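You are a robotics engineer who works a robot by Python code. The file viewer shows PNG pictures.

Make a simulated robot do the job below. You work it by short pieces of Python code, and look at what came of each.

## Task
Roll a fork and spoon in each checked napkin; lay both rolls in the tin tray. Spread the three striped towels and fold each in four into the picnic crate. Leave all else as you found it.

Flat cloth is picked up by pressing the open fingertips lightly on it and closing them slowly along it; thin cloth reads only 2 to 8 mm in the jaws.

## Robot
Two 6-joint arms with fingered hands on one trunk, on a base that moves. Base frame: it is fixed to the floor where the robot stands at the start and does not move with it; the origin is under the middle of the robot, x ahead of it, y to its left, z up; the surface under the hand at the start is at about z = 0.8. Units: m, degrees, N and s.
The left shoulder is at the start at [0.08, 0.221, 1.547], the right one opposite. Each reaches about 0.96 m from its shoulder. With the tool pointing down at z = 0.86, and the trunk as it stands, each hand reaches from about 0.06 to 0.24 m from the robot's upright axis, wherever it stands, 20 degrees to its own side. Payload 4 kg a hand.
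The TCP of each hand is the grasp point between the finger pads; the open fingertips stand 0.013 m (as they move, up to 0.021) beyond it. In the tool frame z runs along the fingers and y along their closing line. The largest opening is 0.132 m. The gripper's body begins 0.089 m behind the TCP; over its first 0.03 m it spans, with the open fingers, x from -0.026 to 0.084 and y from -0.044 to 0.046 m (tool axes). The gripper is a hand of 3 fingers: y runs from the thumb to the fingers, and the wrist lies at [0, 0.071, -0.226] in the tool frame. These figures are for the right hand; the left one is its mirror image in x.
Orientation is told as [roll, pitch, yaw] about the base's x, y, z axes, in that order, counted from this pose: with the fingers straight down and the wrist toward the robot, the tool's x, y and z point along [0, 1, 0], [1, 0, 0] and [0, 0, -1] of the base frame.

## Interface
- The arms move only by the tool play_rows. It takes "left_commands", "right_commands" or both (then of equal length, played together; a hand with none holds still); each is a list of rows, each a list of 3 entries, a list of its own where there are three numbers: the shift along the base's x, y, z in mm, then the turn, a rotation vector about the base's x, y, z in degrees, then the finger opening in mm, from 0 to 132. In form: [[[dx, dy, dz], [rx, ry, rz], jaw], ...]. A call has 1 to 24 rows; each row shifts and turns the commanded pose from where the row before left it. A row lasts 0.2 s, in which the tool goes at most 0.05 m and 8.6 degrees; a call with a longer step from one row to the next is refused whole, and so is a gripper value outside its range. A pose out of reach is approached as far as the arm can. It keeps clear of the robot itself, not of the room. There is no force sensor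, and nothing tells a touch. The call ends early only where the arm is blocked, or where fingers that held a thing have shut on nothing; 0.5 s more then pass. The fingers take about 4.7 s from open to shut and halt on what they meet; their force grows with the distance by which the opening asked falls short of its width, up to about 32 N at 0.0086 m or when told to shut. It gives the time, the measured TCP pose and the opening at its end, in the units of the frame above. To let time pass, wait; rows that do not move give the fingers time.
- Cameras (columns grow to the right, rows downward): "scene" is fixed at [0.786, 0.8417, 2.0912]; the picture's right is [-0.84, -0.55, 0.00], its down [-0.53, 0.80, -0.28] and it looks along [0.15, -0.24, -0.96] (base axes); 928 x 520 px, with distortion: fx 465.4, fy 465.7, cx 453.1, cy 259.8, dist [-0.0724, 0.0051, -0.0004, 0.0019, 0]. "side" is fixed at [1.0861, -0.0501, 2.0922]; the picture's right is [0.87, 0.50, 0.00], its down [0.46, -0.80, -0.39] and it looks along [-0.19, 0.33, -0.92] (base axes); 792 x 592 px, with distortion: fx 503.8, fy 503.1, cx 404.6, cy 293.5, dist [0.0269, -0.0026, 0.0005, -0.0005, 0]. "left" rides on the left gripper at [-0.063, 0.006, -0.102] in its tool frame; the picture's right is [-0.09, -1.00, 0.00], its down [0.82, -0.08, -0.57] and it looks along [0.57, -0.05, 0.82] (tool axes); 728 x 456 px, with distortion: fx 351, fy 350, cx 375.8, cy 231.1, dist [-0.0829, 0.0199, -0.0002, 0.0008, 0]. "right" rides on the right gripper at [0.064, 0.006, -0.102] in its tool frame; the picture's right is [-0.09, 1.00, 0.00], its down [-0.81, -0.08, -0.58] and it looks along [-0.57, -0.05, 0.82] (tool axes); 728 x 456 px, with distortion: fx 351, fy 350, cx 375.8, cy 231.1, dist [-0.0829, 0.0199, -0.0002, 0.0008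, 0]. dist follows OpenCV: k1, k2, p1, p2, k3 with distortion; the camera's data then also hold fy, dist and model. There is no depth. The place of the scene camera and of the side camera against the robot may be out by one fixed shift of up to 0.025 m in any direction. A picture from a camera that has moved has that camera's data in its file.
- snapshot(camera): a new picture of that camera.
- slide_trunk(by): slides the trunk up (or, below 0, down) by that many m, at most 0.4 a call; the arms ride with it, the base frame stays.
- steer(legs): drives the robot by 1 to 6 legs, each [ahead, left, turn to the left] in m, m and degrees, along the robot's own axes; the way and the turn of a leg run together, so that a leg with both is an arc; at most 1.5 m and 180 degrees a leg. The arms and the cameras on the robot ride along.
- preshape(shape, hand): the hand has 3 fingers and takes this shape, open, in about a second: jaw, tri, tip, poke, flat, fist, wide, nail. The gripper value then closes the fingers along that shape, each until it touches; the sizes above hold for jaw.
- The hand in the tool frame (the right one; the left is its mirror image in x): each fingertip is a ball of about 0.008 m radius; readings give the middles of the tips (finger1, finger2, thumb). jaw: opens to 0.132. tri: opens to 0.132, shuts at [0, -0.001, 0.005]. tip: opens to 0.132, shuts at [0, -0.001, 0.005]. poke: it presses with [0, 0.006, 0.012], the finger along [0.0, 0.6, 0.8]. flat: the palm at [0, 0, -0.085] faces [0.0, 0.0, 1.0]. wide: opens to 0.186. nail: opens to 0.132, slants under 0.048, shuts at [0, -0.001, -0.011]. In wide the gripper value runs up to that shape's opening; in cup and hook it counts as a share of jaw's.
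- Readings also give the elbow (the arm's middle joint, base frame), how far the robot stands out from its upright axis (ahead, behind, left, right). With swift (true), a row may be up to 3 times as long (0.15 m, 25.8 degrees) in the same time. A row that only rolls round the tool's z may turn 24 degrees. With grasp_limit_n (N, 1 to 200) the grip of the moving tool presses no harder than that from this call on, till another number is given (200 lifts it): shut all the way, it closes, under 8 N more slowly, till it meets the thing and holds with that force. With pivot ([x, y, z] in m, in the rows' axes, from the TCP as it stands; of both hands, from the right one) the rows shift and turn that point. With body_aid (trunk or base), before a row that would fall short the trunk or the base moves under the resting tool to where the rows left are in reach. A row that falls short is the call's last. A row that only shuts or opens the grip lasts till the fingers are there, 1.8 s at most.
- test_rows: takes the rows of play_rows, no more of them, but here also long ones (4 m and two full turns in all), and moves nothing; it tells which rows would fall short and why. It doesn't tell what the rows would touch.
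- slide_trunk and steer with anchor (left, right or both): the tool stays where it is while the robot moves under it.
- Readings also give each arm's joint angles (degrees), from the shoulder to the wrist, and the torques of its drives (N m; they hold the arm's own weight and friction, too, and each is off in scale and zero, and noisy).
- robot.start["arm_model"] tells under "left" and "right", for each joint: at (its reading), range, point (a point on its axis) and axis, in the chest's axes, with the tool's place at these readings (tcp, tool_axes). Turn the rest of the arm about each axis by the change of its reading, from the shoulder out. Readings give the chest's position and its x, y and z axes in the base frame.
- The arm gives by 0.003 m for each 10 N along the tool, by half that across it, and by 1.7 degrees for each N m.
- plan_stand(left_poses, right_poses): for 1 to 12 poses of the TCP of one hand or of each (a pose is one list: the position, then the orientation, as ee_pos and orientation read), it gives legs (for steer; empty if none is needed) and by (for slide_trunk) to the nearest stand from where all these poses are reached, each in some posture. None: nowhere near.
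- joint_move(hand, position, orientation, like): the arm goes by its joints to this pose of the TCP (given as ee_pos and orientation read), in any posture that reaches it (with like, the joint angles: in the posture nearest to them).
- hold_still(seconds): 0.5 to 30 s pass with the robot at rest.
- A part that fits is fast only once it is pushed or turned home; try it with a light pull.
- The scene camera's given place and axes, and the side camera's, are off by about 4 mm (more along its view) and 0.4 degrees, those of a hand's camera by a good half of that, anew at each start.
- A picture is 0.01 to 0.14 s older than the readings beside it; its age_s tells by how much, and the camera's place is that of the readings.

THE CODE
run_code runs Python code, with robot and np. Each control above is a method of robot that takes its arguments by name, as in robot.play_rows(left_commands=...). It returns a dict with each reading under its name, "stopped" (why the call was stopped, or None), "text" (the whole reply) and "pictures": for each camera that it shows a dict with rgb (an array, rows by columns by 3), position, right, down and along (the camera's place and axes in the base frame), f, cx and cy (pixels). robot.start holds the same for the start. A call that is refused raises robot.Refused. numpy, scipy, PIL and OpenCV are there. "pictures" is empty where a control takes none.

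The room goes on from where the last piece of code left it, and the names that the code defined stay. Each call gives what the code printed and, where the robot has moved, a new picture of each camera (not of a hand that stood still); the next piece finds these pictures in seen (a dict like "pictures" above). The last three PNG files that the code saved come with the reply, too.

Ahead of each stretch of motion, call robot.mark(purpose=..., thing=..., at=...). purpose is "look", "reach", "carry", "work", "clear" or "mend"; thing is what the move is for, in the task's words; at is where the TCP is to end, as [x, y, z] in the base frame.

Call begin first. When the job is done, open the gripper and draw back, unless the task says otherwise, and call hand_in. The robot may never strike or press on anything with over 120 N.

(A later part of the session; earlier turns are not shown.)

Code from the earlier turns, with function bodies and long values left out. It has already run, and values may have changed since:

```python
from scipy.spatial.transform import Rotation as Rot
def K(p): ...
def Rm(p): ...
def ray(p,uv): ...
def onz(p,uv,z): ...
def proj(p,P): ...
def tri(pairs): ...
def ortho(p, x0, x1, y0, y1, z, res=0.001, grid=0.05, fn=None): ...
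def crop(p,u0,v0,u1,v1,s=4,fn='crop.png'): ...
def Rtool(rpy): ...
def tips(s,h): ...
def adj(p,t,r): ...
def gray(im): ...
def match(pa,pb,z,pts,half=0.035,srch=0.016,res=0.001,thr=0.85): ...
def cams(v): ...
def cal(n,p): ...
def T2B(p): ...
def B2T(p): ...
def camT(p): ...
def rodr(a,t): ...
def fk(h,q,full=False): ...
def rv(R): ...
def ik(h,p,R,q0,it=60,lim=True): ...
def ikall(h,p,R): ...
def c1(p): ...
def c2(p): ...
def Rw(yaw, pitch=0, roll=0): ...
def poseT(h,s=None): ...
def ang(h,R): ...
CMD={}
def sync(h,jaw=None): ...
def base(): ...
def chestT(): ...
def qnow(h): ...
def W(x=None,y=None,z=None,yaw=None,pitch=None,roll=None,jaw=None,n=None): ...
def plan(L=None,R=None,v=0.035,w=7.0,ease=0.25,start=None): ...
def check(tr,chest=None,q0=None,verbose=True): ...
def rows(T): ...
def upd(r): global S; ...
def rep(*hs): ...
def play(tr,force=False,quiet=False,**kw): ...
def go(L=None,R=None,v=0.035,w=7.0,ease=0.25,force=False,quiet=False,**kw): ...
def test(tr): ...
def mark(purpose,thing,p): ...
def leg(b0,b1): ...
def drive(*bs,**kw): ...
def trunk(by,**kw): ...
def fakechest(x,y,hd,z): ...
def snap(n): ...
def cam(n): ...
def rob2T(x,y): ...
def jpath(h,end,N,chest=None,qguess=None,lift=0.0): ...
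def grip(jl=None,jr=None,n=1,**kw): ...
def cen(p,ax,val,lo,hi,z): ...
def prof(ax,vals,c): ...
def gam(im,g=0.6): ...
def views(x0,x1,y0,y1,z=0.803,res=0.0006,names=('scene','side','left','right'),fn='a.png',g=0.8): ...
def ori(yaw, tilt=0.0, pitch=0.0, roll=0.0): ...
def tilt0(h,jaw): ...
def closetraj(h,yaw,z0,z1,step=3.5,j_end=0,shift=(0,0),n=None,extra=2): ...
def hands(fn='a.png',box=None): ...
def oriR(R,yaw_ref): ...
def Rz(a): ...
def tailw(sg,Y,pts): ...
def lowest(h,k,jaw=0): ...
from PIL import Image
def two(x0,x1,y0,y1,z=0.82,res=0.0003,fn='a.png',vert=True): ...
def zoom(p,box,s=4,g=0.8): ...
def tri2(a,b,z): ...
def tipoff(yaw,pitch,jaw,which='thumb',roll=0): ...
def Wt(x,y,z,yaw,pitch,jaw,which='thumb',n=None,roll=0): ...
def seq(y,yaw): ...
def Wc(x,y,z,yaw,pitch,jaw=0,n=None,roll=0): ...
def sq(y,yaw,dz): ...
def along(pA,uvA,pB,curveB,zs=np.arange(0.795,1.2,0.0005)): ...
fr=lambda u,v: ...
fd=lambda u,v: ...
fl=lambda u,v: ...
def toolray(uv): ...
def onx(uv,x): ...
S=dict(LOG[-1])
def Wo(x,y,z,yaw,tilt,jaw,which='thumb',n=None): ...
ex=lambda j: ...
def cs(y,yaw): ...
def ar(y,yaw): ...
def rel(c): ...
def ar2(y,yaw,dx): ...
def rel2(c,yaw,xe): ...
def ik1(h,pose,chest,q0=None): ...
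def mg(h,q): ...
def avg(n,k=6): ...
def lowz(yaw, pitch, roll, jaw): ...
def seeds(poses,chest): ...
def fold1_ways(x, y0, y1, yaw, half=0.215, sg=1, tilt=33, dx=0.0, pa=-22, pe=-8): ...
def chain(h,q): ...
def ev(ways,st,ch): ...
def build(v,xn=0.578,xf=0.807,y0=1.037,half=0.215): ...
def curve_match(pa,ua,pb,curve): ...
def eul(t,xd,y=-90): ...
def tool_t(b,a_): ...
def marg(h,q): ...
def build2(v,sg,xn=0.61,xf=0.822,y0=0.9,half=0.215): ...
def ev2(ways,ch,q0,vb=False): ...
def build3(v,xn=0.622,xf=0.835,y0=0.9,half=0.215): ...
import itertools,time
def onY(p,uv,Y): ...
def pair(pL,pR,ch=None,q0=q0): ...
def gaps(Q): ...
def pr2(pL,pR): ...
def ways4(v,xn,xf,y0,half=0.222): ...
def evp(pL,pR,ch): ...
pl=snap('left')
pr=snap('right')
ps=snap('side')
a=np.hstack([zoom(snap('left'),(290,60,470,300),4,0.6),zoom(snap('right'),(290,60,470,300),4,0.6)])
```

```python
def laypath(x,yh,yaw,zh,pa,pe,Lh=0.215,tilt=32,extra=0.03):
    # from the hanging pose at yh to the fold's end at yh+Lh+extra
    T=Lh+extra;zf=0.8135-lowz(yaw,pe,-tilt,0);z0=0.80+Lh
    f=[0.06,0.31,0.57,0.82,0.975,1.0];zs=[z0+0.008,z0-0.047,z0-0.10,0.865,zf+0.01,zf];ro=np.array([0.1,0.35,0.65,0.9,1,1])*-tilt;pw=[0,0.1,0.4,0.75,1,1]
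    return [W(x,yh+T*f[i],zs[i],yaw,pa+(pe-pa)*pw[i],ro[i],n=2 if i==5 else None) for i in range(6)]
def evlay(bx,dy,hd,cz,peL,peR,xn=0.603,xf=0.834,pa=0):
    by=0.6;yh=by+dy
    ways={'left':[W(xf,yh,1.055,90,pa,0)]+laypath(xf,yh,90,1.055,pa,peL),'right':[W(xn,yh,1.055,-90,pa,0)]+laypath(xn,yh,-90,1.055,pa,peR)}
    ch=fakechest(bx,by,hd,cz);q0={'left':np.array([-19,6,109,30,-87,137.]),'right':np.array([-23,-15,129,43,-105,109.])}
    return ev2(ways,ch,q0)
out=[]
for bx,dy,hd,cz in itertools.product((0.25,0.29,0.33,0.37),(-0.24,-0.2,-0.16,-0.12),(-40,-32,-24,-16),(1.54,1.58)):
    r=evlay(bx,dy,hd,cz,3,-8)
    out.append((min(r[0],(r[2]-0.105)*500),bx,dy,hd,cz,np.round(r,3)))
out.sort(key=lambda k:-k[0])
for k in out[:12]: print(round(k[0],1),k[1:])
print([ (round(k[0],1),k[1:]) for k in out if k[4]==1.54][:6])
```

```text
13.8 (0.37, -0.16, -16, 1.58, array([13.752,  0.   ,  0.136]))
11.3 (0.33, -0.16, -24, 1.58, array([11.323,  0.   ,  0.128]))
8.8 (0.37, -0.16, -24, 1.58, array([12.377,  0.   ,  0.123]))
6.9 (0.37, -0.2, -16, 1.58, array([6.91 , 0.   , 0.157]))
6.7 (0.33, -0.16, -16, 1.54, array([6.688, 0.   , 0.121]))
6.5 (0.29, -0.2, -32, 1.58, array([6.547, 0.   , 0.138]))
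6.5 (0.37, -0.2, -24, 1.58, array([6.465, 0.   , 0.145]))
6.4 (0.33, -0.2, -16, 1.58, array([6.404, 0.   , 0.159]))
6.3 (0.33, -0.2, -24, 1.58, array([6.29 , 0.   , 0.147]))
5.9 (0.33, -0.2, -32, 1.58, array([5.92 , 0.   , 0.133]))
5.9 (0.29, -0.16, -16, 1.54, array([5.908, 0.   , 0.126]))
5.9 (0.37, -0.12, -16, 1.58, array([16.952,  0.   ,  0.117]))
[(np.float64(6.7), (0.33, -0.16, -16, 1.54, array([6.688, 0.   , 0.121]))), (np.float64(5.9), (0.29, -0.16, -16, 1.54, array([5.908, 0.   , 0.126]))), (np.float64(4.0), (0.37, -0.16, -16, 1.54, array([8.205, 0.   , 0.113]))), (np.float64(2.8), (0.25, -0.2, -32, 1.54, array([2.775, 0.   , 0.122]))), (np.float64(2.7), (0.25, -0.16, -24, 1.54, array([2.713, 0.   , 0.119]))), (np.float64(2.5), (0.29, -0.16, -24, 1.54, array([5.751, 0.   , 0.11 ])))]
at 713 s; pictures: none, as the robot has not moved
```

```python
BT=np.array([0.36,0.58,-16.])
def ride(p,bfrom,bto):
    dth=bto[2]-bfrom[2];v=Rot.from_euler('z',dth,degrees=True).apply([p[0]-bfrom[0],p[1]-bfrom[1],0]);return bto[0]+v[0],bto[1]+v[1],dth
mark('carry','blue striped towel',[0.834,0.42,1.07])
trunk(1.58-S['chest position'][2])
for h in CMD: CMD[h][6]=0
b0=base();xl,yl,dth=ride([0.834,0.42],BT,b0);xr,yr,_=ride([0.603,0.42],BT,b0)
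cl,cr=CMD['left'].copy(),CMD['right'].copy()
L=[];R_=[]
for f,z in ((0.04,1.04),(0.3,1.07),(1,1.072)):
    L.append(W(cl[0]+(xl-cl[0])*f,cl[1]+(yl-cl[1])*f,z,90+dth*f,0,1.5*(1-f)));R_.append(W(cr[0]+(xr-cr[0])*f,cr[1]+(yr-cr[1])*f,z+0.001,-90+dth*f,0,-1.2*(1-f)))
tr=plan(L,R_,v=0.024,w=6,ease=0.4);print(np.linalg.norm(tr['left'][:,:3]-tr['right'][:,:3],axis=1).round(4))
ok,Q=check(tr);print(gaps(Q).round(3))
assert ok and gaps(Q).min()>0.12
play(tr,quiet=True);rep()
```

```text
[0.2312 0.2312 0.2311 0.2311 0.231  0.2309 0.2307 0.2306 0.2305 0.2304
 0.2304 0.2304 0.2304 0.2304 0.2304 0.2305 0.2306 0.2307 0.2308 0.2309
 0.231  0.231 ]
left 21 rows err 0.0001 margin [83.0, 76.0, 47.0, 126.0, 22.0, 39.0] maxstep 5.0 end [-24.0, 10.0, 100.0, 30.0, -83.0, 133.0]
right 21 rows err 0.0001 margin [62.0, 44.0, 15.0, 122.0, 10.0, 56.0] maxstep 6.0 end [-17.0, -22.0, 132.0, 42.0, -105.0, 103.0]
arm gap (axes) 0.135
[0.143 0.142 0.139 0.136 0.135 0.136 0.139 0.143 0.146 0.149 0.151 0.155
 0.158 0.161 0.161 0.161 0.161 0.161 0.161 0.161 0.161 0.161]
left T [0.8912, 0.7663, 1.0726] [80.6, 0.2, 0.0] err mm [-1.0, 0.1, 0.6] grip 0.007 tips [[-0.0116, 0.0082, 0.004], [0.0119, 0.0072, 0.0031], [-0.0008, -0.006, 0.0003]] q [-24.0, 10.0, 100.0, 30.0, -83.0, 134.0] tau [2.35, 10.99, 0.1, 7.21, 0.7, 0.64, 0.14]
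right T [0.6639, 0.8045, 1.0738] [-99.5, -0.0, 0.1] err mm [-0.6, -0.1, 0.8] grip 0.0031 tips [[0.0118, 0.0072, 0.0043], [-0.0123, 0.0079, 0.0039], [0.0002, -0.0041, 0.0013]] q [-17.0, -23.0, 133.0, 42.0, -104.0, 104.0] tau [0.25, -3.18, 0.46, 9.06, 0.44, 0.36, -0.24]
base [0.4516, 1.003, -25.6] chest z 1.5798 t 720.7
at 721 s; pictures: scene, right, left, side
```

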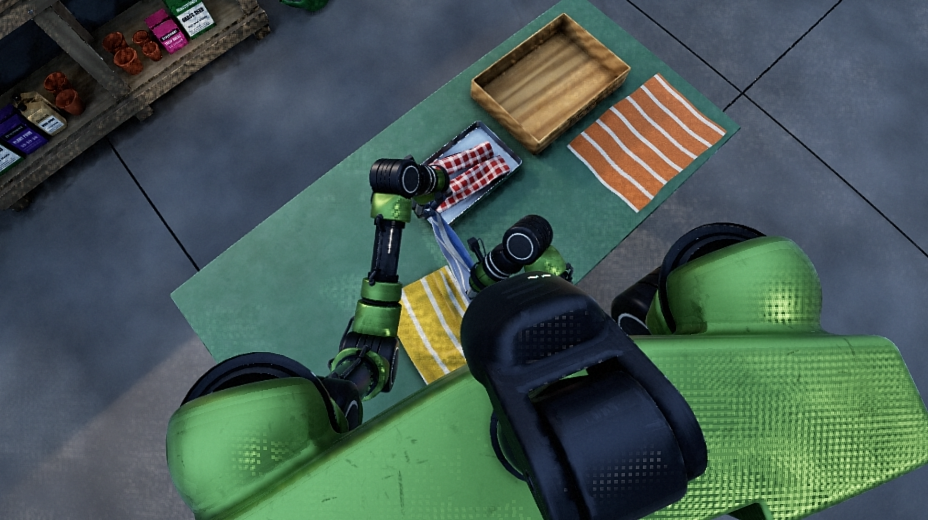

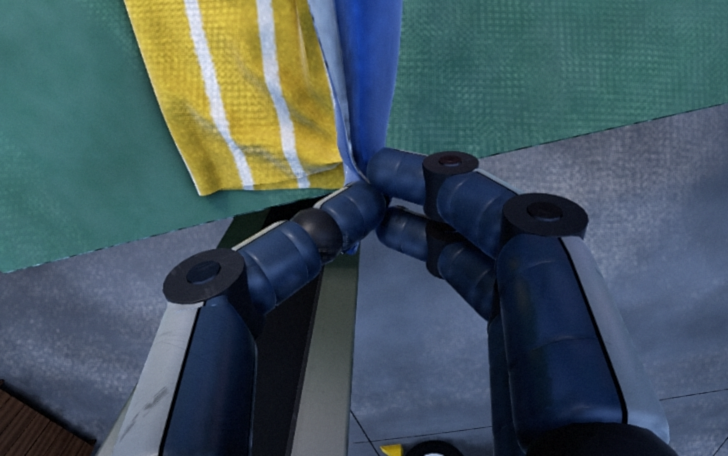

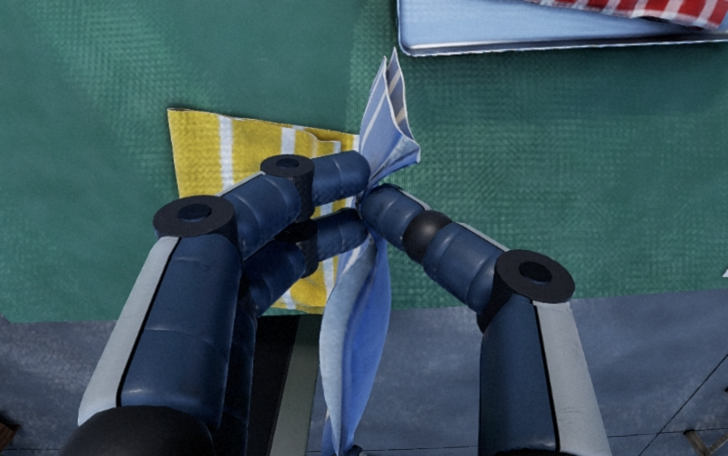

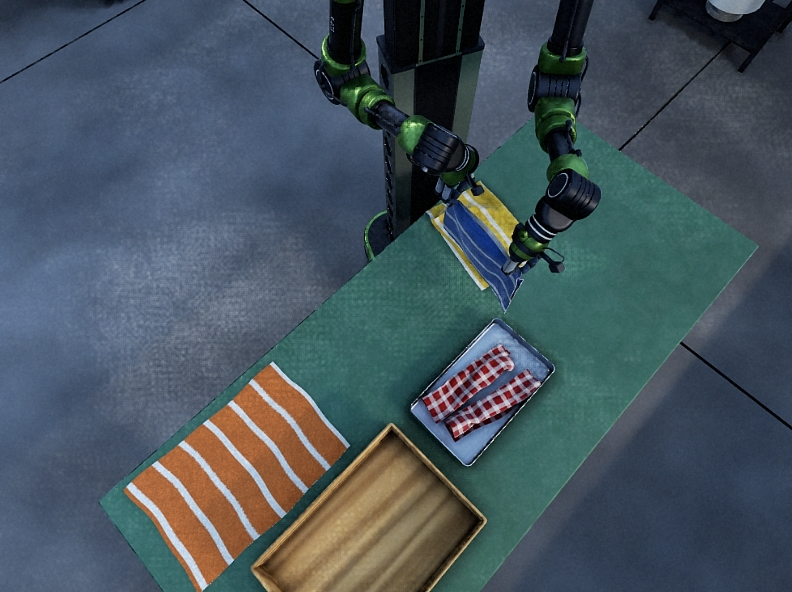

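```python
r=drive(tuple(BT));print(r['stopped'])
for h in CMD: CMD[h][6]=0
rep()
ps=snap('side');pc=snap('scene');pl=snap('left')
Image.fromarray(np.hstack([zoom(ps,(290,270,450,420),6,0.7),zoom(pc,(480,130,630,280),6,0.7)])).save('b.png')
```

```text
None
left T [0.8336, 0.4241, 1.0732] [90.5, 0.2, -0.1] err mm [0.0, 0.0, 0.0] grip 0.007 tips [[-0.0116, 0.0082, 0.004], [0.0119, 0.0072, 0.0031], [-0.0008, -0.006, 0.0003]] q [-24.0, 10.0, 100.0, 30.0, -83.0, 134.0] tau [0.76, 11.98, -0.04, 6.09, 0.59, 0.71, 0.17]
right T [0.6031, 0.423, 1.0742] [-89.6, 0.0, -0.0] err mm [0.0, 0.0, 0.0] grip 0.0031 tips [[0.0118, 0.0072, 0.0043], [-0.0123, 0.0079, 0.0039], [0.0002, -0.0041, 0.0013]] q [-17.0, -23.0, 133.0, 42.0, -104.0, 104.0] tau [-0.2, -4.17, 0.55, 9.4, 0.46, 0.21, -0.47]
base [0.3648, 0.5779, -16.1] chest z 1.5799 t 723.8
at 726 s; pictures: scene, right, left, side, b.png
```

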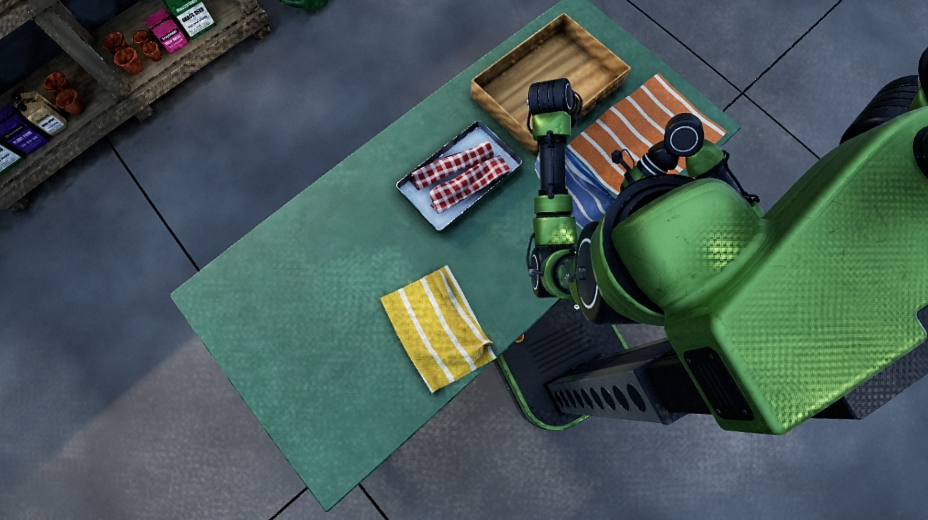

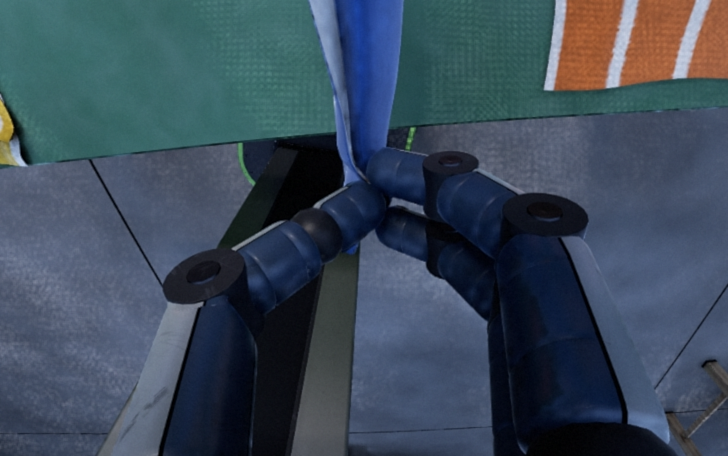

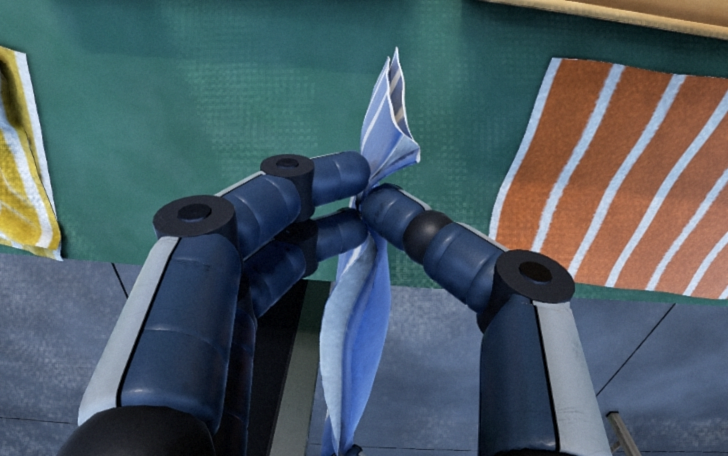

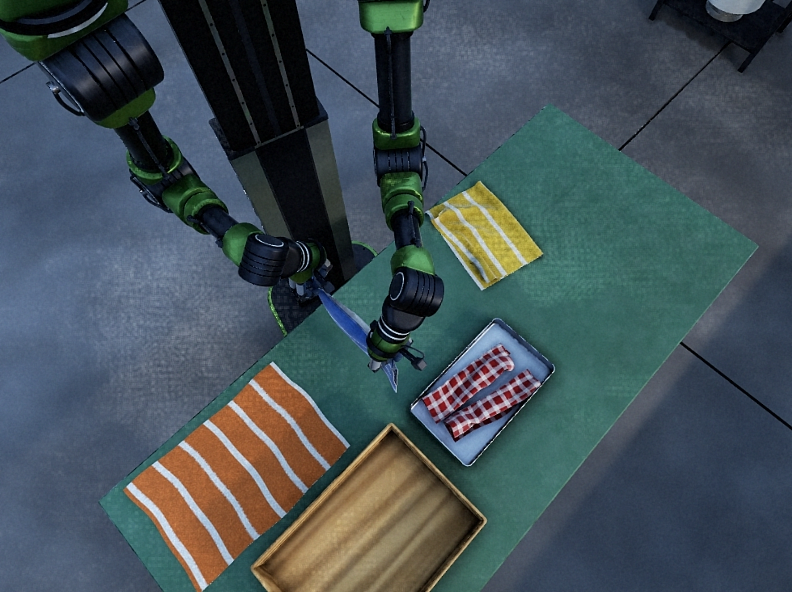

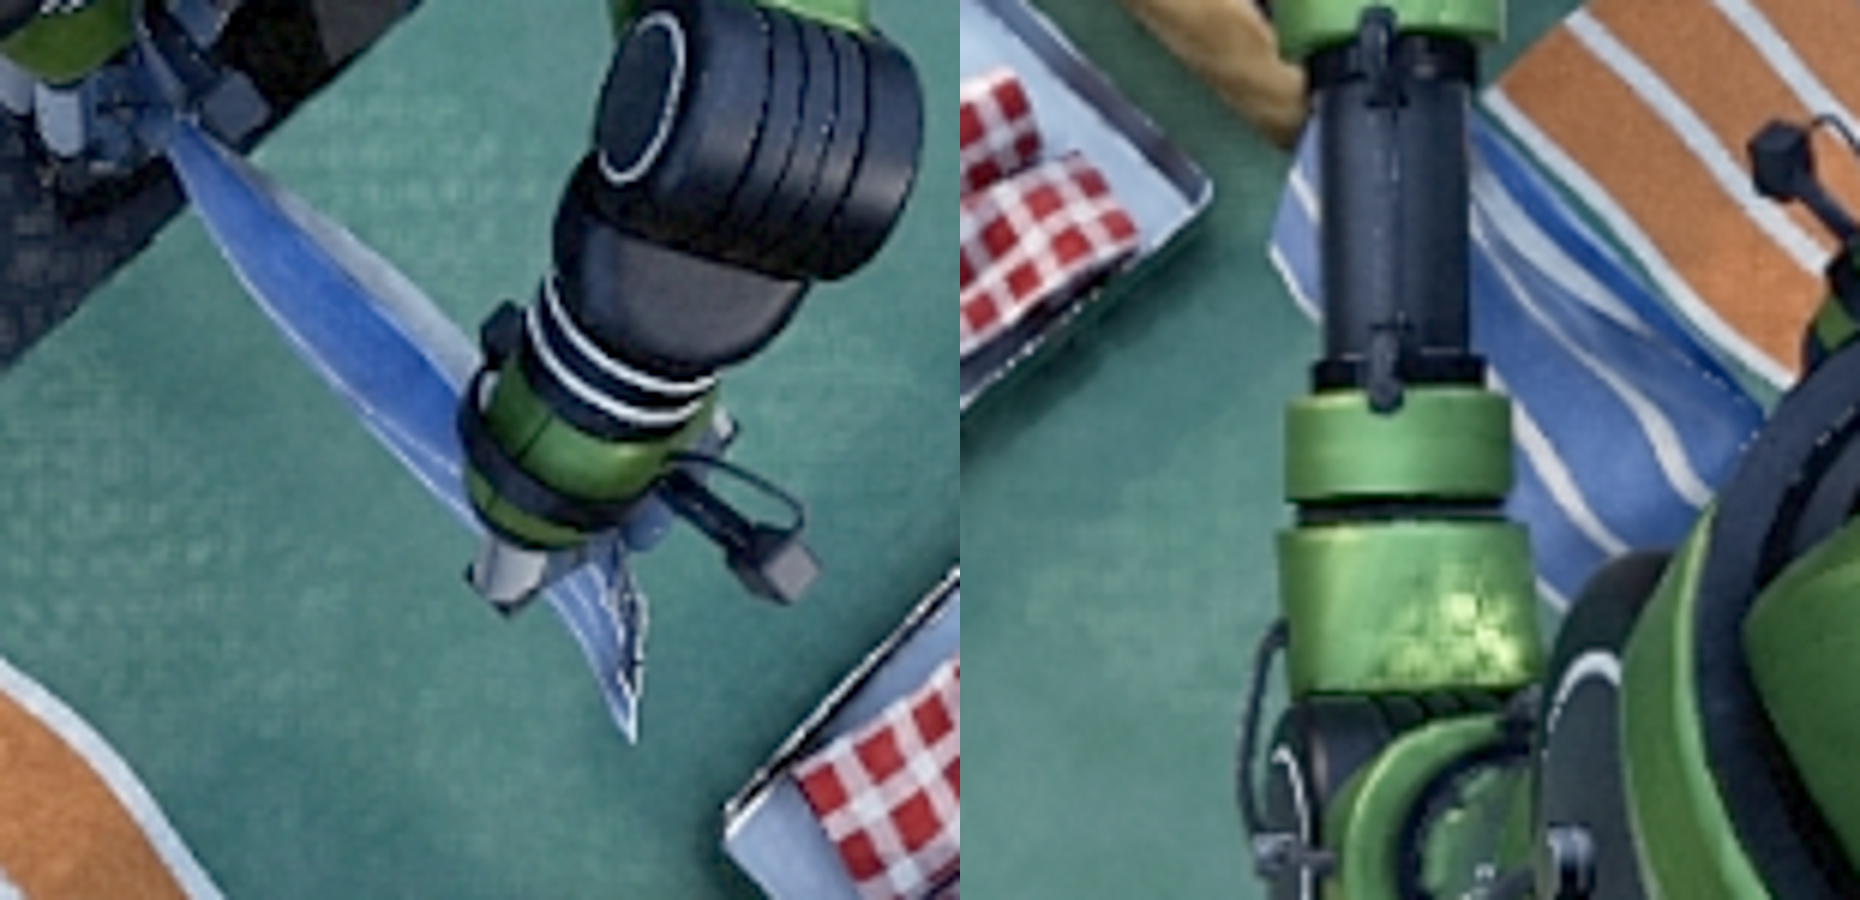

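```python
c,e=tri([(ps,(395.3,393.7)),(pc,(532,172.5)),(pl,(397,47))]);print(c,e)
Lh=float(np.clip(1.073-c[2],0.2,0.225));print(Lh)
L=[W(0.834,0.424,1.045,90,0,0)]+laypath(0.834,0.424,90,1.07,0,3,Lh)
R_=[W(0.6035,0.423,1.046,-90,0,0)]+laypath(0.6035,0.423,-90,1.07,0,-8,Lh)
tr=plan(L,R_,v=0.026,w=6);ok,Q=check(tr);print(gaps(Q).round(3))
assert ok and gaps(Q).min()>0.125
mark('work','blue striped towel',L[-1]['v'][:3])
play(tr,quiet=True);rep()
views(0.52,0.92,0.36,0.76,0.805,0.0006,fn='a.png')
```

```text
[0.85905422 0.40694137 0.83351942] [0.0002994965101198872, 0.0008977422443057007, 0.001173139211295854]
0.225
left 18 rows err 0.0001 margin [77.0, 63.0, 35.0, 96.0, 24.0, 39.0] maxstep 10.0 end [30.0, 13.0, 37.0, 66.0, -90.0, 50.0]
right 18 rows err 0.0001 margin [28.0, 43.0, 15.0, 122.0, 10.0, 23.0] maxstep 11.0 end [-79.0, 17.0, 47.0, -2.0, -54.0, 149.0]
arm gap (axes) 0.135
[0.161 0.161 0.161 0.161 0.161 0.161 0.162 0.163 0.165 0.167 0.161 0.147
 0.137 0.135 0.144 0.159 0.168 0.171 0.172]
left T [0.8342, 0.6773, 0.8218] [90.1, 2.6, -31.8] err mm [0.2, -1.7, -0.7] grip 0.007 tips [[-0.0116, 0.0082, 0.004], [0.0119, 0.0072, 0.0031], [-0.0008, -0.006, 0.0003]] q [30.0, 12.0, 40.0, 66.0, -90.0, 51.0] tau [1.66, 8.62, 0.07, 3.84, 0.89, -0.32, 0.14]
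right T [0.6034, 0.6763, 0.8208] [-90.0, -8.1, -31.9] err mm [-0.1, -1.7, -0.3] grip 0.0031 tips [[0.0118, 0.0072, 0.0043], [-0.0123, 0.0079, 0.0039], [0.0002, -0.0041, 0.0013]] q [-79.0, 16.0, 48.0, -2.0, -54.0, 150.0] tau [-0.85, 4.26, 1.53, 7.67, -0.06, 0.24, -0.39]
base [0.3647, 0.5777, -16.1] chest z 1.5799 t 731.4
at 731 s; pictures: scene, right, left, side, a.png
```

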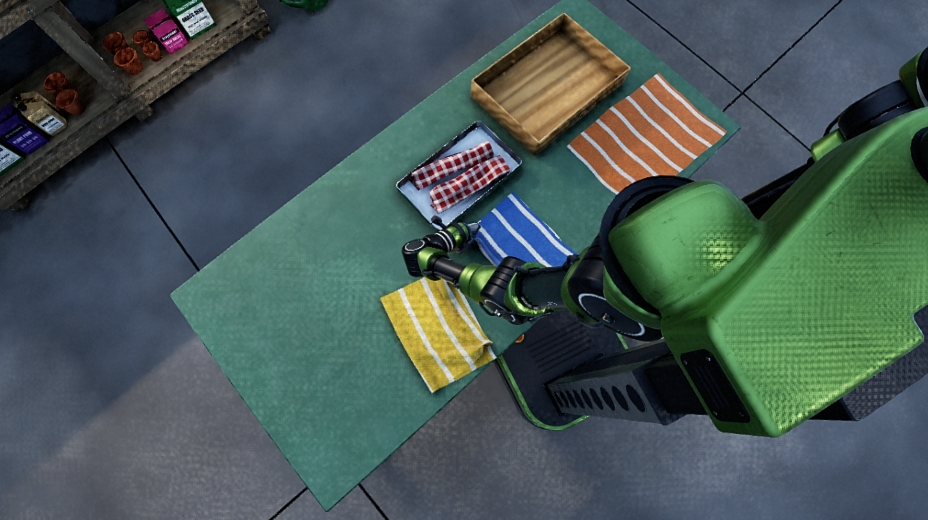

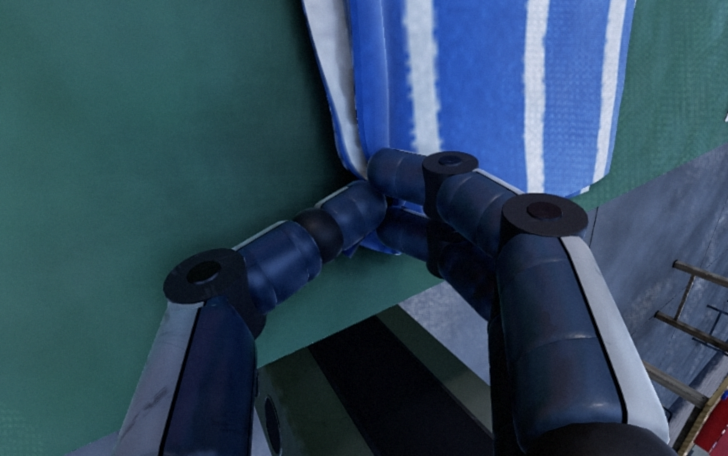

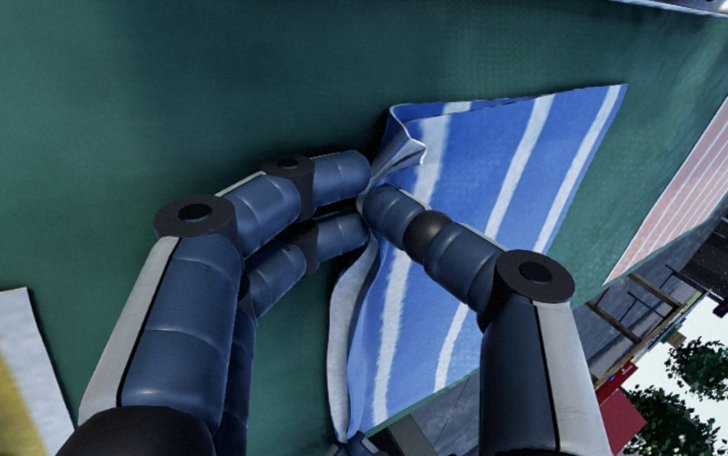

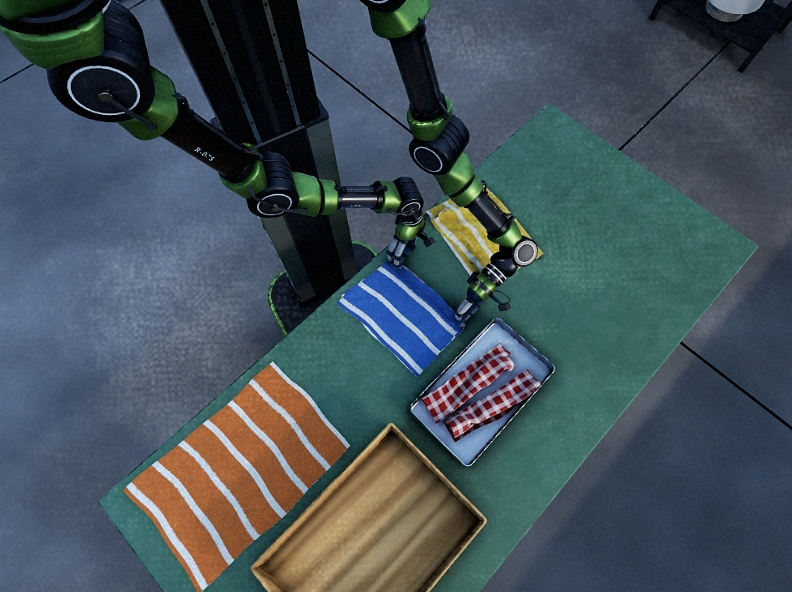

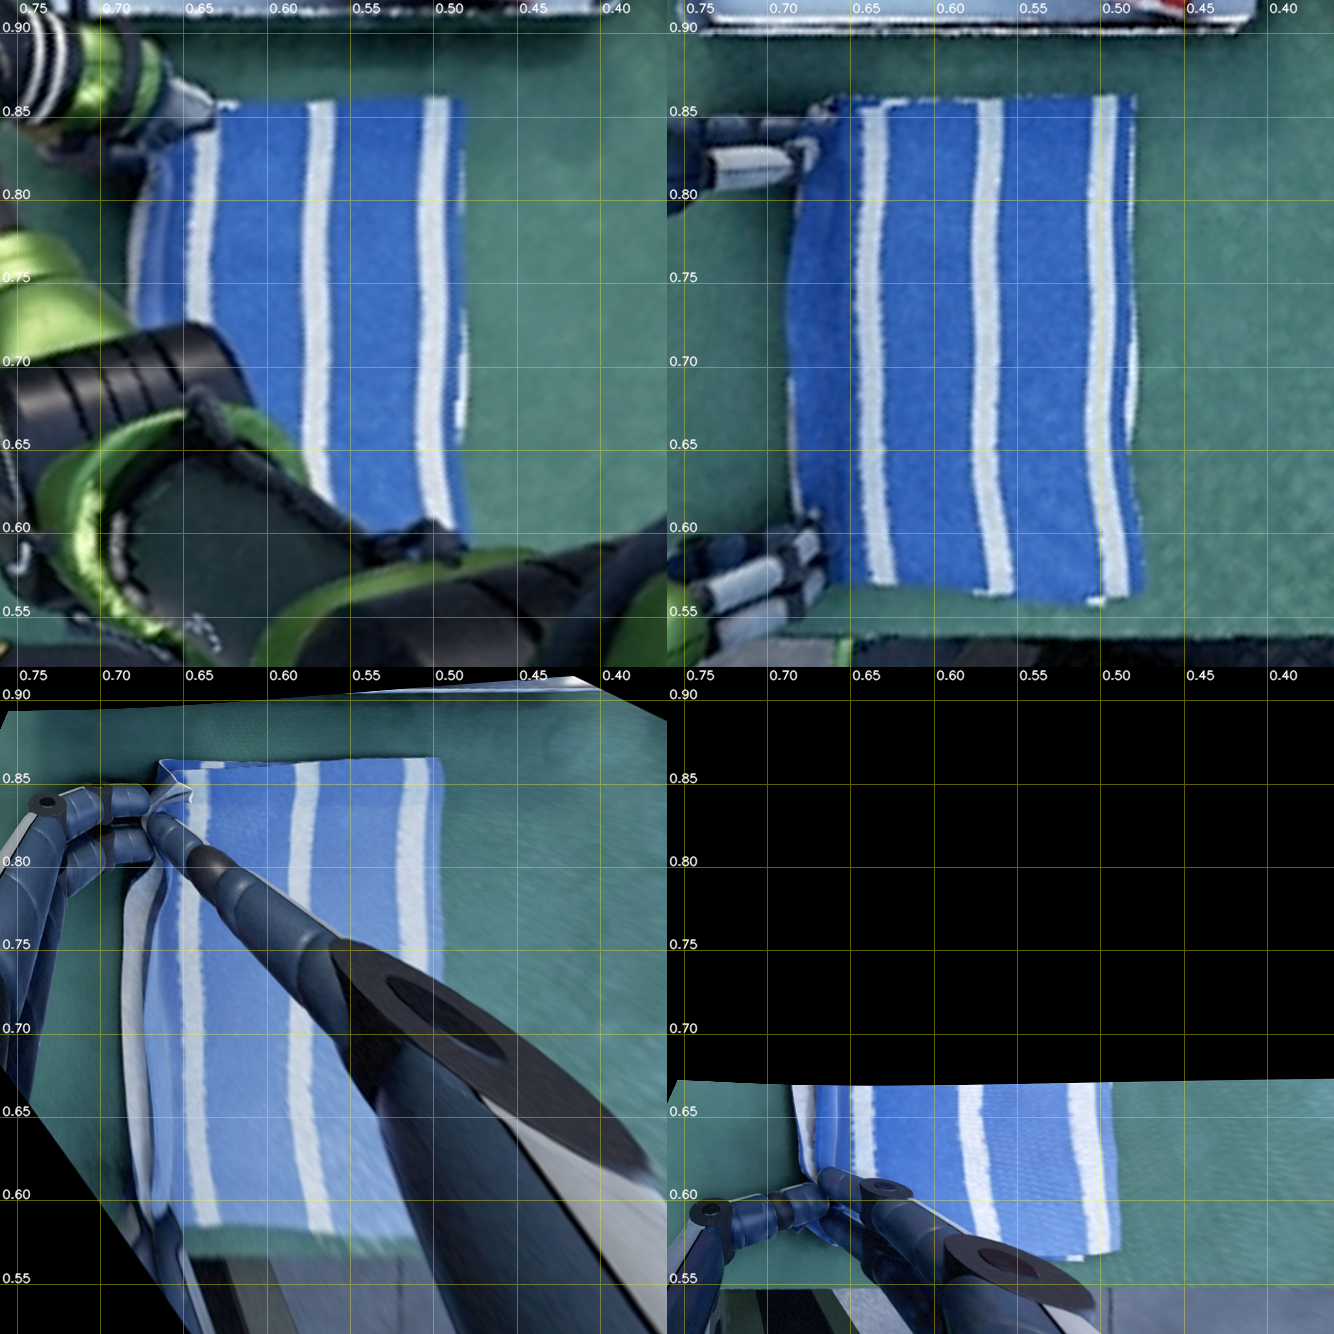

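```python
def release1(h,yaw,j=20):
    c=CMD[h];z=0.8125-lowz(yaw,c[4],c[5],j)
    return [W(c[0],c[1]+0.002,z,jaw=j,n=3),W(jaw=j,n=2),W(c[0],c[1]+0.034,z+0.001,roll=-28,n=2),W(c[0],c[1]+0.028,0.856,roll=-22)]
BO=np.array([0.36,0.24,-16.]);b0=base()
xl,yl,_=ride([0.83,0.03],BO,b0);xr,yr,_=ride([0.597,0.03],BO,b0)
L=release1('left',90)+[W(xl,0.60,0.885,90,0,-8,34),W(xl,yl,0.872,90,0,0,44)]
R_=release1('right',-90)+[W(xr,0.60,0.885,-90,-4,-6,34),W(xr,yr,0.872,-90,0,0,44)]
tr=plan(L,R_,v=0.036,w=6.5,ease=0.15);ok,Q=check(tr);print(gaps(Q).round(3))
assert ok and gaps(Q).min()>0.125
mark('clear','blue striped towel',[xl,yl,0.872])
play(tr,quiet=True)
mark('reach','orange striped towel',[0.83,0.03,0.811])
r=drive(tuple(BO));print(r['stopped']);rep()
two(0.52,0.92,-0.22,0.76,0.803,0.0008,'a.png')
pl=snap('left');pr=snap('right')
Image.fromarray(np.hstack([gam(ortho(pl,0.74,0.90,-0.06,0.12,0.802,0.00025,0.01),0.8),gam(ortho(pr,0.53,0.69,-0.06,0.12,0.802,0.00025,0.01),0.8)])).save('b.png')
```

```text
left 19 rows err 0.0001 margin [74.0, 63.0, 35.0, 98.0, 22.0, 57.0] maxstep 18.0 end [-29.0, 20.0, 52.0, 38.0, -48.0, 115.0]
right 19 rows err 0.0001 margin [27.0, 45.0, 42.0, 123.0, 27.0, 22.0] maxstep 19.0 end [-3.0, -20.0, 96.0, 39.0, -88.0, 72.0]
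arm gap (axes) 0.122
[0.171 0.17  0.167 0.165 0.165 0.165 0.164 0.16  0.147 0.122 0.143 0.173
 0.17  0.168 0.167 0.166 0.164 0.164 0.163 0.163]
Traceback (most recent call last):
  File "code253", line 9, in <module>
    assert ok and gaps(Q).min()>0.125
           ^^^^^^^^^^^^^^^^^^^^^^^^^^
AssertionError
at 731 s; pictures: none, as the robot has not moved
```

```python
mark('clear','blue striped towel',[xl,yl,0.872])
play(tr,quiet=True)
mark('reach','orange striped towel',[0.83,0.03,0.811])
r=drive(tuple(BO));print(r['stopped']);rep()
two(0.52,0.92,-0.22,0.76,0.803,0.0008,'a.png')
pl=snap('left');pr=snap('right')
Image.fromarray(np.hstack([gam(ortho(pl,0.74,0.90,-0.06,0.12,0.802,0.00025,0.01),0.8),gam(ortho(pr,0.53,0.69,-0.06,0.12,0.802,0.00025,0.01),0.8)])).save('b.png')
```

```text
None
left T [0.8261, 0.0198, 0.8713] [90.0, 0.0, 0.1] err mm [0.0, 0.0, 0.0] grip 0.0433 tips [[-0.0118, 0.0287, 0.0055], [0.0127, 0.0282, 0.0052], [-0.0002, -0.0308, 0.0038]] q [-29.0, 19.0, 53.0, 38.0, -48.0, 115.0] tau [1.73, 13.63, 0.09, 6.19, 0.37, 0.24, 0.15]
right T [0.5931, 0.0204, 0.8714] [-90.2, -0.1, -0.0] err mm [0.0, 0.0, 0.0] grip 0.0417 tips [[0.0119, 0.0299, 0.0047], [-0.0119, 0.0292, 0.0055], [0.0003, -0.0303, 0.0048]] q [-3.0, -20.0, 97.0, 39.0, -87.0, 72.0] tau [-0.63, -3.76, 0.83, 8.17, 0.34, 0.17, -0.37]
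base [0.3512, 0.2363, -16.1] chest z 1.5799 t 739.6
at 740 s; pictures: scene, right, left, side, a.png, b.png
```

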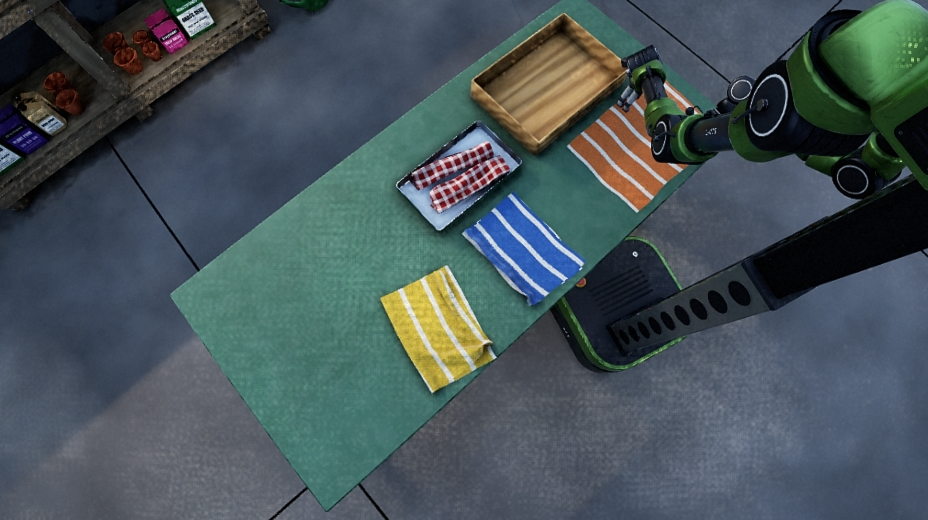

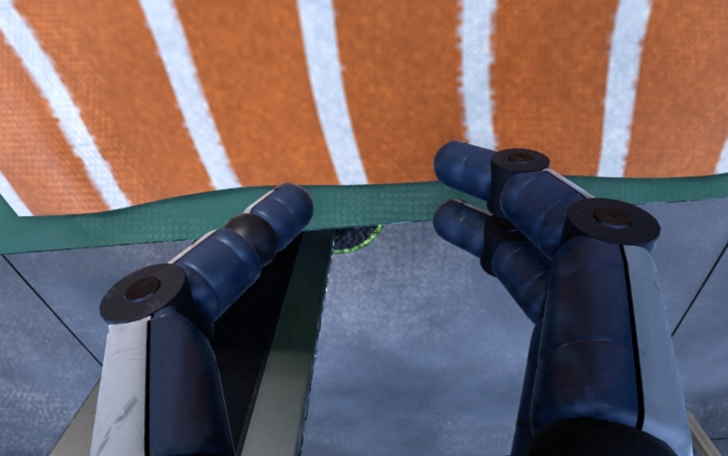

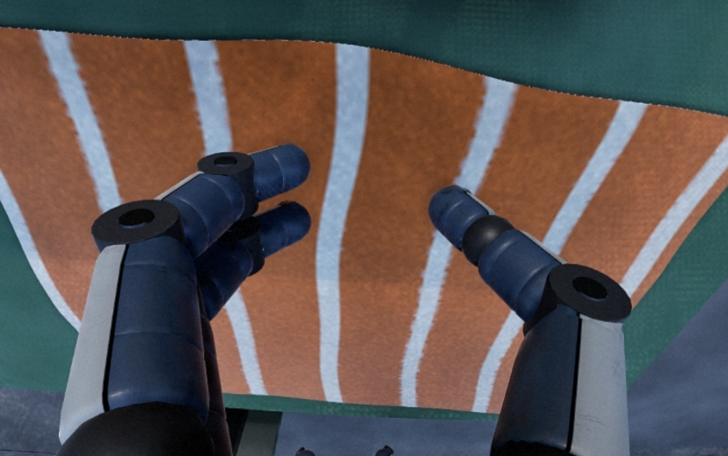

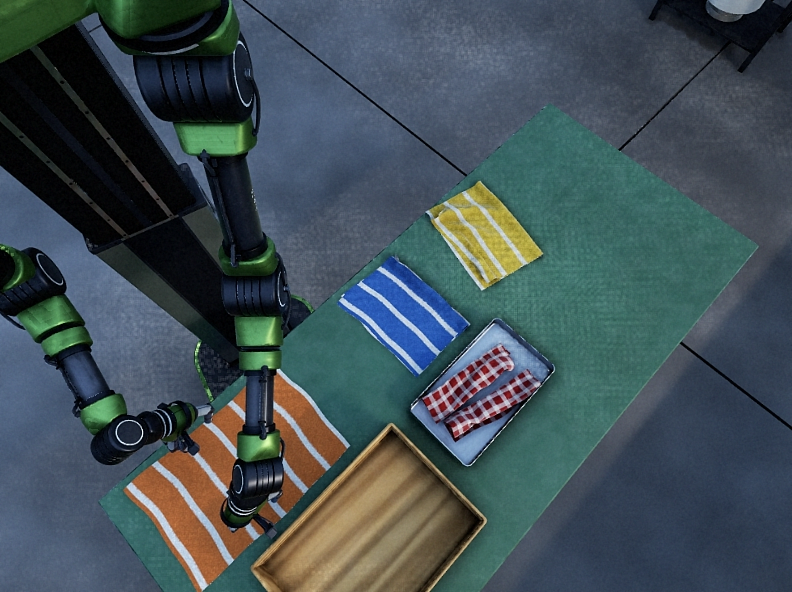

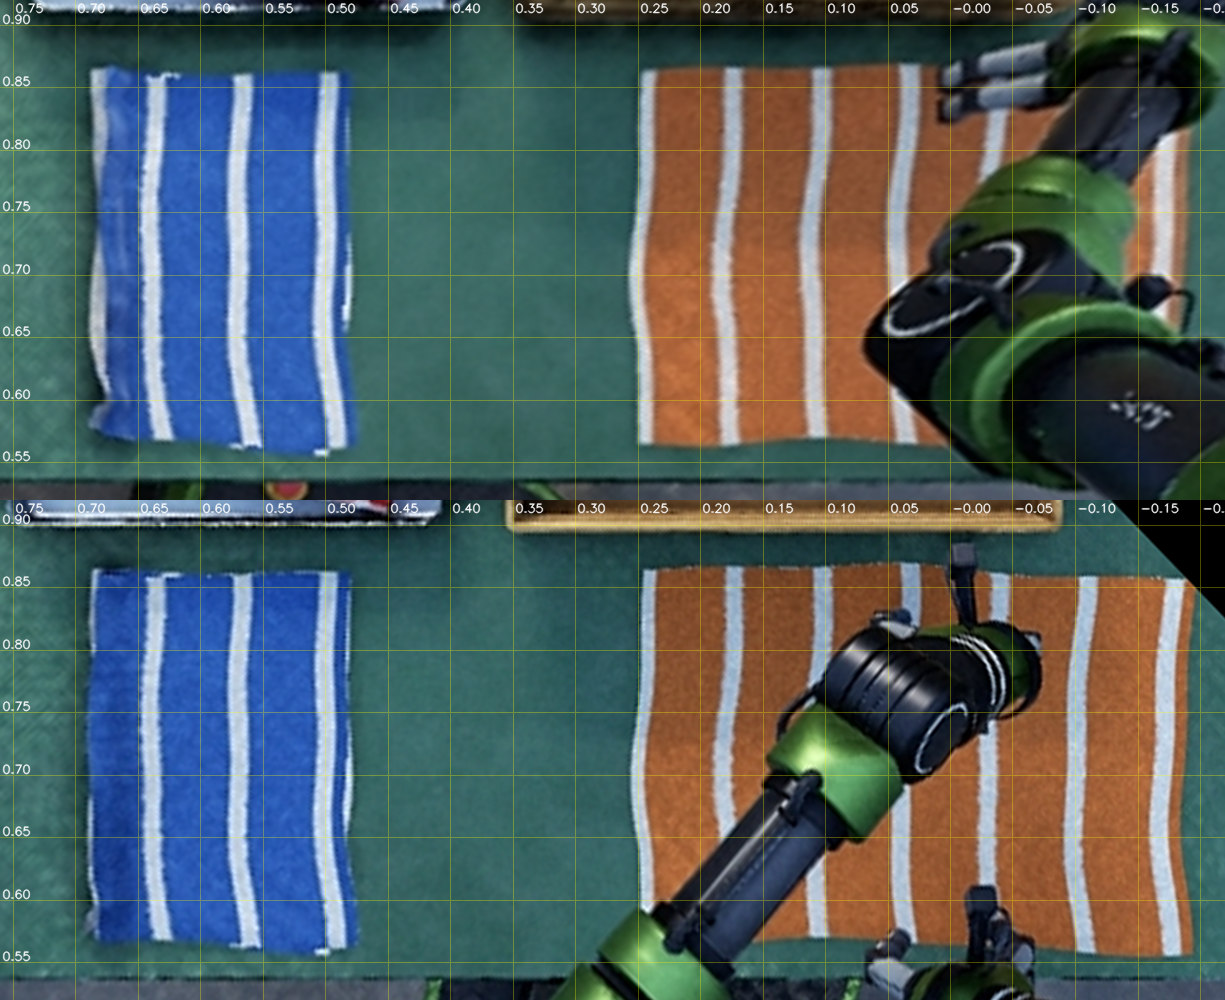

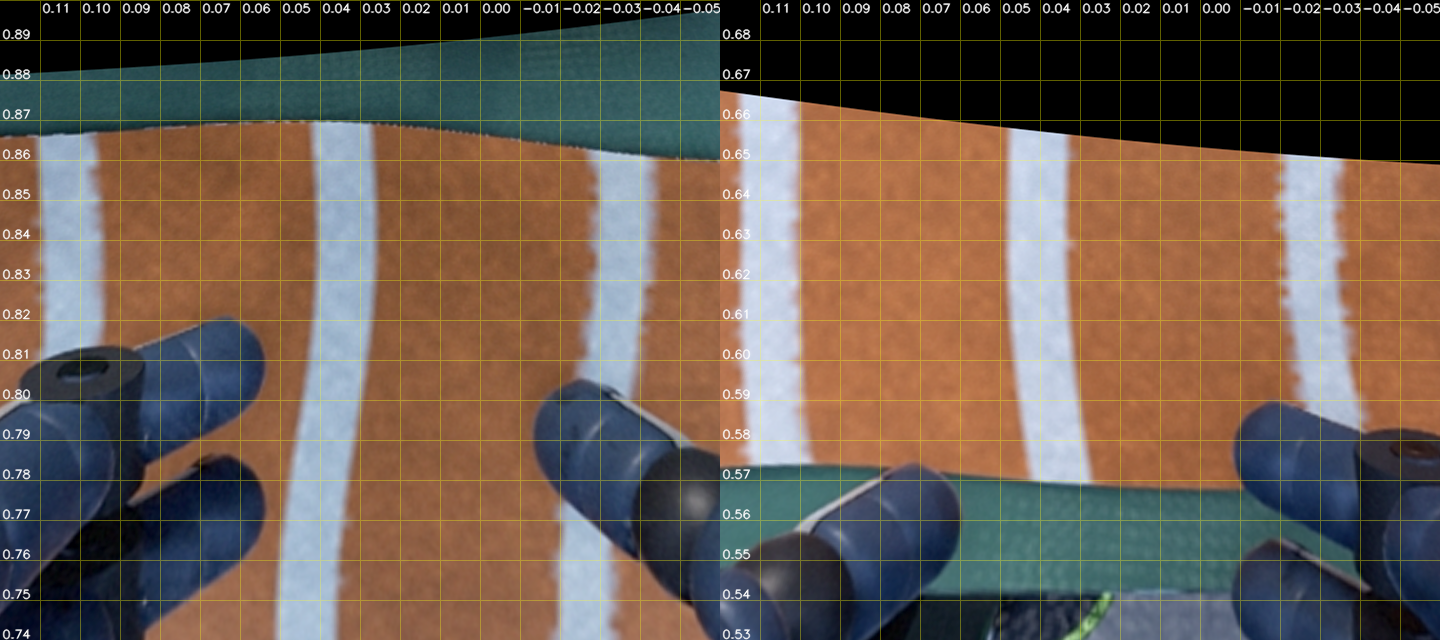

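```python
J=60
go([W(0.834,0.0278,0.83,90,0,0,J,n=4),W(0.834,0.0278,0.8105,**ori(90,tilt0('left',J)),n=2)],[W(0.601,0.032,0.83,-90,0,0,J),W(0.601,0.032,0.8105,**ori(-90,tilt0('right',J)),n=2)],v=0.025,quiet=True)
rep()
a=np.hstack([gam(snap('left')['rgb']),gam(snap('right')['rgb'])])
play({'left':closetraj('left',90,0.8105,0.8115),'right':closetraj('right',-90,0.8105,0.8115)},quiet=True,grasp_limit_n=14)
rep()
Image.fromarray(np.vstack([a,np.hstack([zoom(snap('left'),(282,90,464,300),4,0.6),zoom(snap('right'),(282,90,464,300),4,0.6)])])).save('a.png')
```

```text
Traceback (most recent call last):
  File "code255", line 2, in <module>
    go([W(0.834,0.0278,0.83,90,0,0,J,n=4),W(0.834,0.0278,0.8105,**ori(90,tilt0('left',J)),n=2)],[W(0.601,0.032,0.83,-90,0,0,J),W(0.601,0.032,0.8105,**ori(-90,tilt0('right',J)),n=2)],v=0.025,quiet=True)
    ~~^^^^^^^^^^^^^^^^^^^^^^^^^^^^^^^^^^^^^^^^^^^^^^^^^^^^^^^^^^^^^^^^^^^^^^^^^^^^^^^^^^^^^^^^^^^^^^^^^^^^^^^^^^^^^^^^^^^^^^^^^^^^^^^^^^^^^^^^^^^^^^^^^^^^^^^^^^^^^^^^^^^^^^^^^^^^^^^^^^^^^^^^^^^^^^^^^^^
  File "code9", line 95, in go
    def go(L=None,R=None,v=0.035,w=7.0,ease=0.25,force=False,quiet=False,**kw): return play(plan(L,R,v,w,ease),force,quiet,**kw)
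                                                                                       ~~~~^^^^^^^^^^^^^^^^^^^^^^^^^^^^^^^^^^^^^
  File "code9", line 85, in play
    if not good and not force: raise RuntimeError('own IK check failed')
                               ^^^^^^^^^^^^^^^^^^^^^^^^^^^^^^^^^^^^^^^^^
RuntimeError: own IK check failed
at 740 s; pictures: none, as the robot has not moved
```

```python
for cz in (1.55,1.54,1.53):
    r=evp([0.834,0.0278,0.8105,90,0,0],[0.601,0.032,0.8105,-90,0,0],fakechest(*base(),cz));print(cz,np.round(r[:4],3),r[4].round())
trunk(1.54-S['chest position'][2])
go([W(0.834,0.0278,0.826,90,0,0,J,n=4),W(0.834,0.0278,0.8105,**ori(90,tilt0('left',J)),n=2)],[W(0.601,0.032,0.826,-90,0,0,J),W(0.601,0.032,0.8105,**ori(-90,tilt0('right',J)),n=2)],v=0.025)
rep()
a=np.hstack([gam(snap('left')['rgb']),gam(snap('right')['rgb'])])
play({'left':closetraj('left',90,0.8105,0.8115),'right':closetraj('right',-90,0.8105,0.8115)},quiet=True,grasp_limit_n=14)
rep()
Image.fromarray(np.vstack([a,np.hstack([zoom(snap('left'),(282,90,464,300),4,0.6),zoom(snap('right'),(282,90,464,300),4,0.6)])])).save('a.png')
```

```text
1.55 [ 0.    19.711 33.15   0.163] [-27.  24.  40.  44. -42. 106.]
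1.54 [ 0.    24.226 31.867  0.163] [-27.  22.  44.  42. -45. 109.]
1.53 [ 0.    28.161 30.595  0.163] [-27.  21.  48.  40. -47. 111.]
left 7 rows err 0.0001 margin [78.0, 86.0, 40.0, 124.0, 67.0, 57.0] maxstep 4.0 end [-28.0, 24.0, 42.0, 40.0, -44.0, 110.0]
right 7 rows err 0.0001 margin [101.0, 46.0, 51.0, 125.0, 27.0, 99.0] maxstep 2.0 end [-6.0, -18.0, 91.0, 39.0, -83.0, 72.0]
arm gap (axes) 0.163
left T [0.8349, 0.0269, 0.8144] [90.0, -0.2, 0.9] err mm [0.9, -0.9, 3.9] grip 0.0589 tips [[-0.0123, 0.0379, 0.0051], [0.0119, 0.0369, 0.0046], [-0.0003, -0.0381, 0.0034]] q [-28.0, 23.0, 45.0, 40.0, -45.0, 111.0] tau [1.98, 10.46, 0.21, 3.1, -0.16, 0.18, 0.08]
right T [0.6013, 0.0321, 0.8147] [-90.2, -0.2, -0.1] err mm [0.3, 0.1, 4.2] grip 0.0593 tips [[0.0124, 0.0377, 0.0052], [-0.0118, 0.038, 0.0049], [0.0001, -0.0377, 0.0043]] q [-6.0, -18.0, 92.0, 40.0, -84.0, 72.0] tau [-0.73, -4.32, 1.43, 5.07, -0.12, 0.54, -0.6]
base [0.3512, 0.2364, -16.1] chest z 1.5403 t 742.8
left T [0.8342, 0.0276, 0.8127] [90.0, 0.1, 3.8] err mm [0.2, -0.2, 1.2] grip 0.0066 tips [[-0.0123, 0.0091, 0.0049], [0.012, 0.0085, 0.0042], [0.0005, -0.0065, 0.0015]] q [-29.0, 24.0, 43.0, 36.0, -46.0, 114.0] tau [1.66, 14.34, 0.15, 5.34, 0.2, 0.49, 0.05]
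right T [0.6017, 0.0319, 0.8129] [-90.2, -0.1, -2.5] err mm [0.7, -0.1, 1.4] grip 0.0101 tips [[0.0117, 0.0065, 0.0033], [-0.0126, 0.0096, 0.0031], [-0.0005, -0.0064, 0.0]] q [-8.0, -19.0, 93.0, 38.0, -82.0, 74.0] tau [0.21, -4.8, 0.54, 7.28, 0.2, -0.06, -0.37]
base [0.3512, 0.2364, -16.1] chest z 1.5399 t 747.9
at 748 s; pictures: scene, right, left, side, a.png
```

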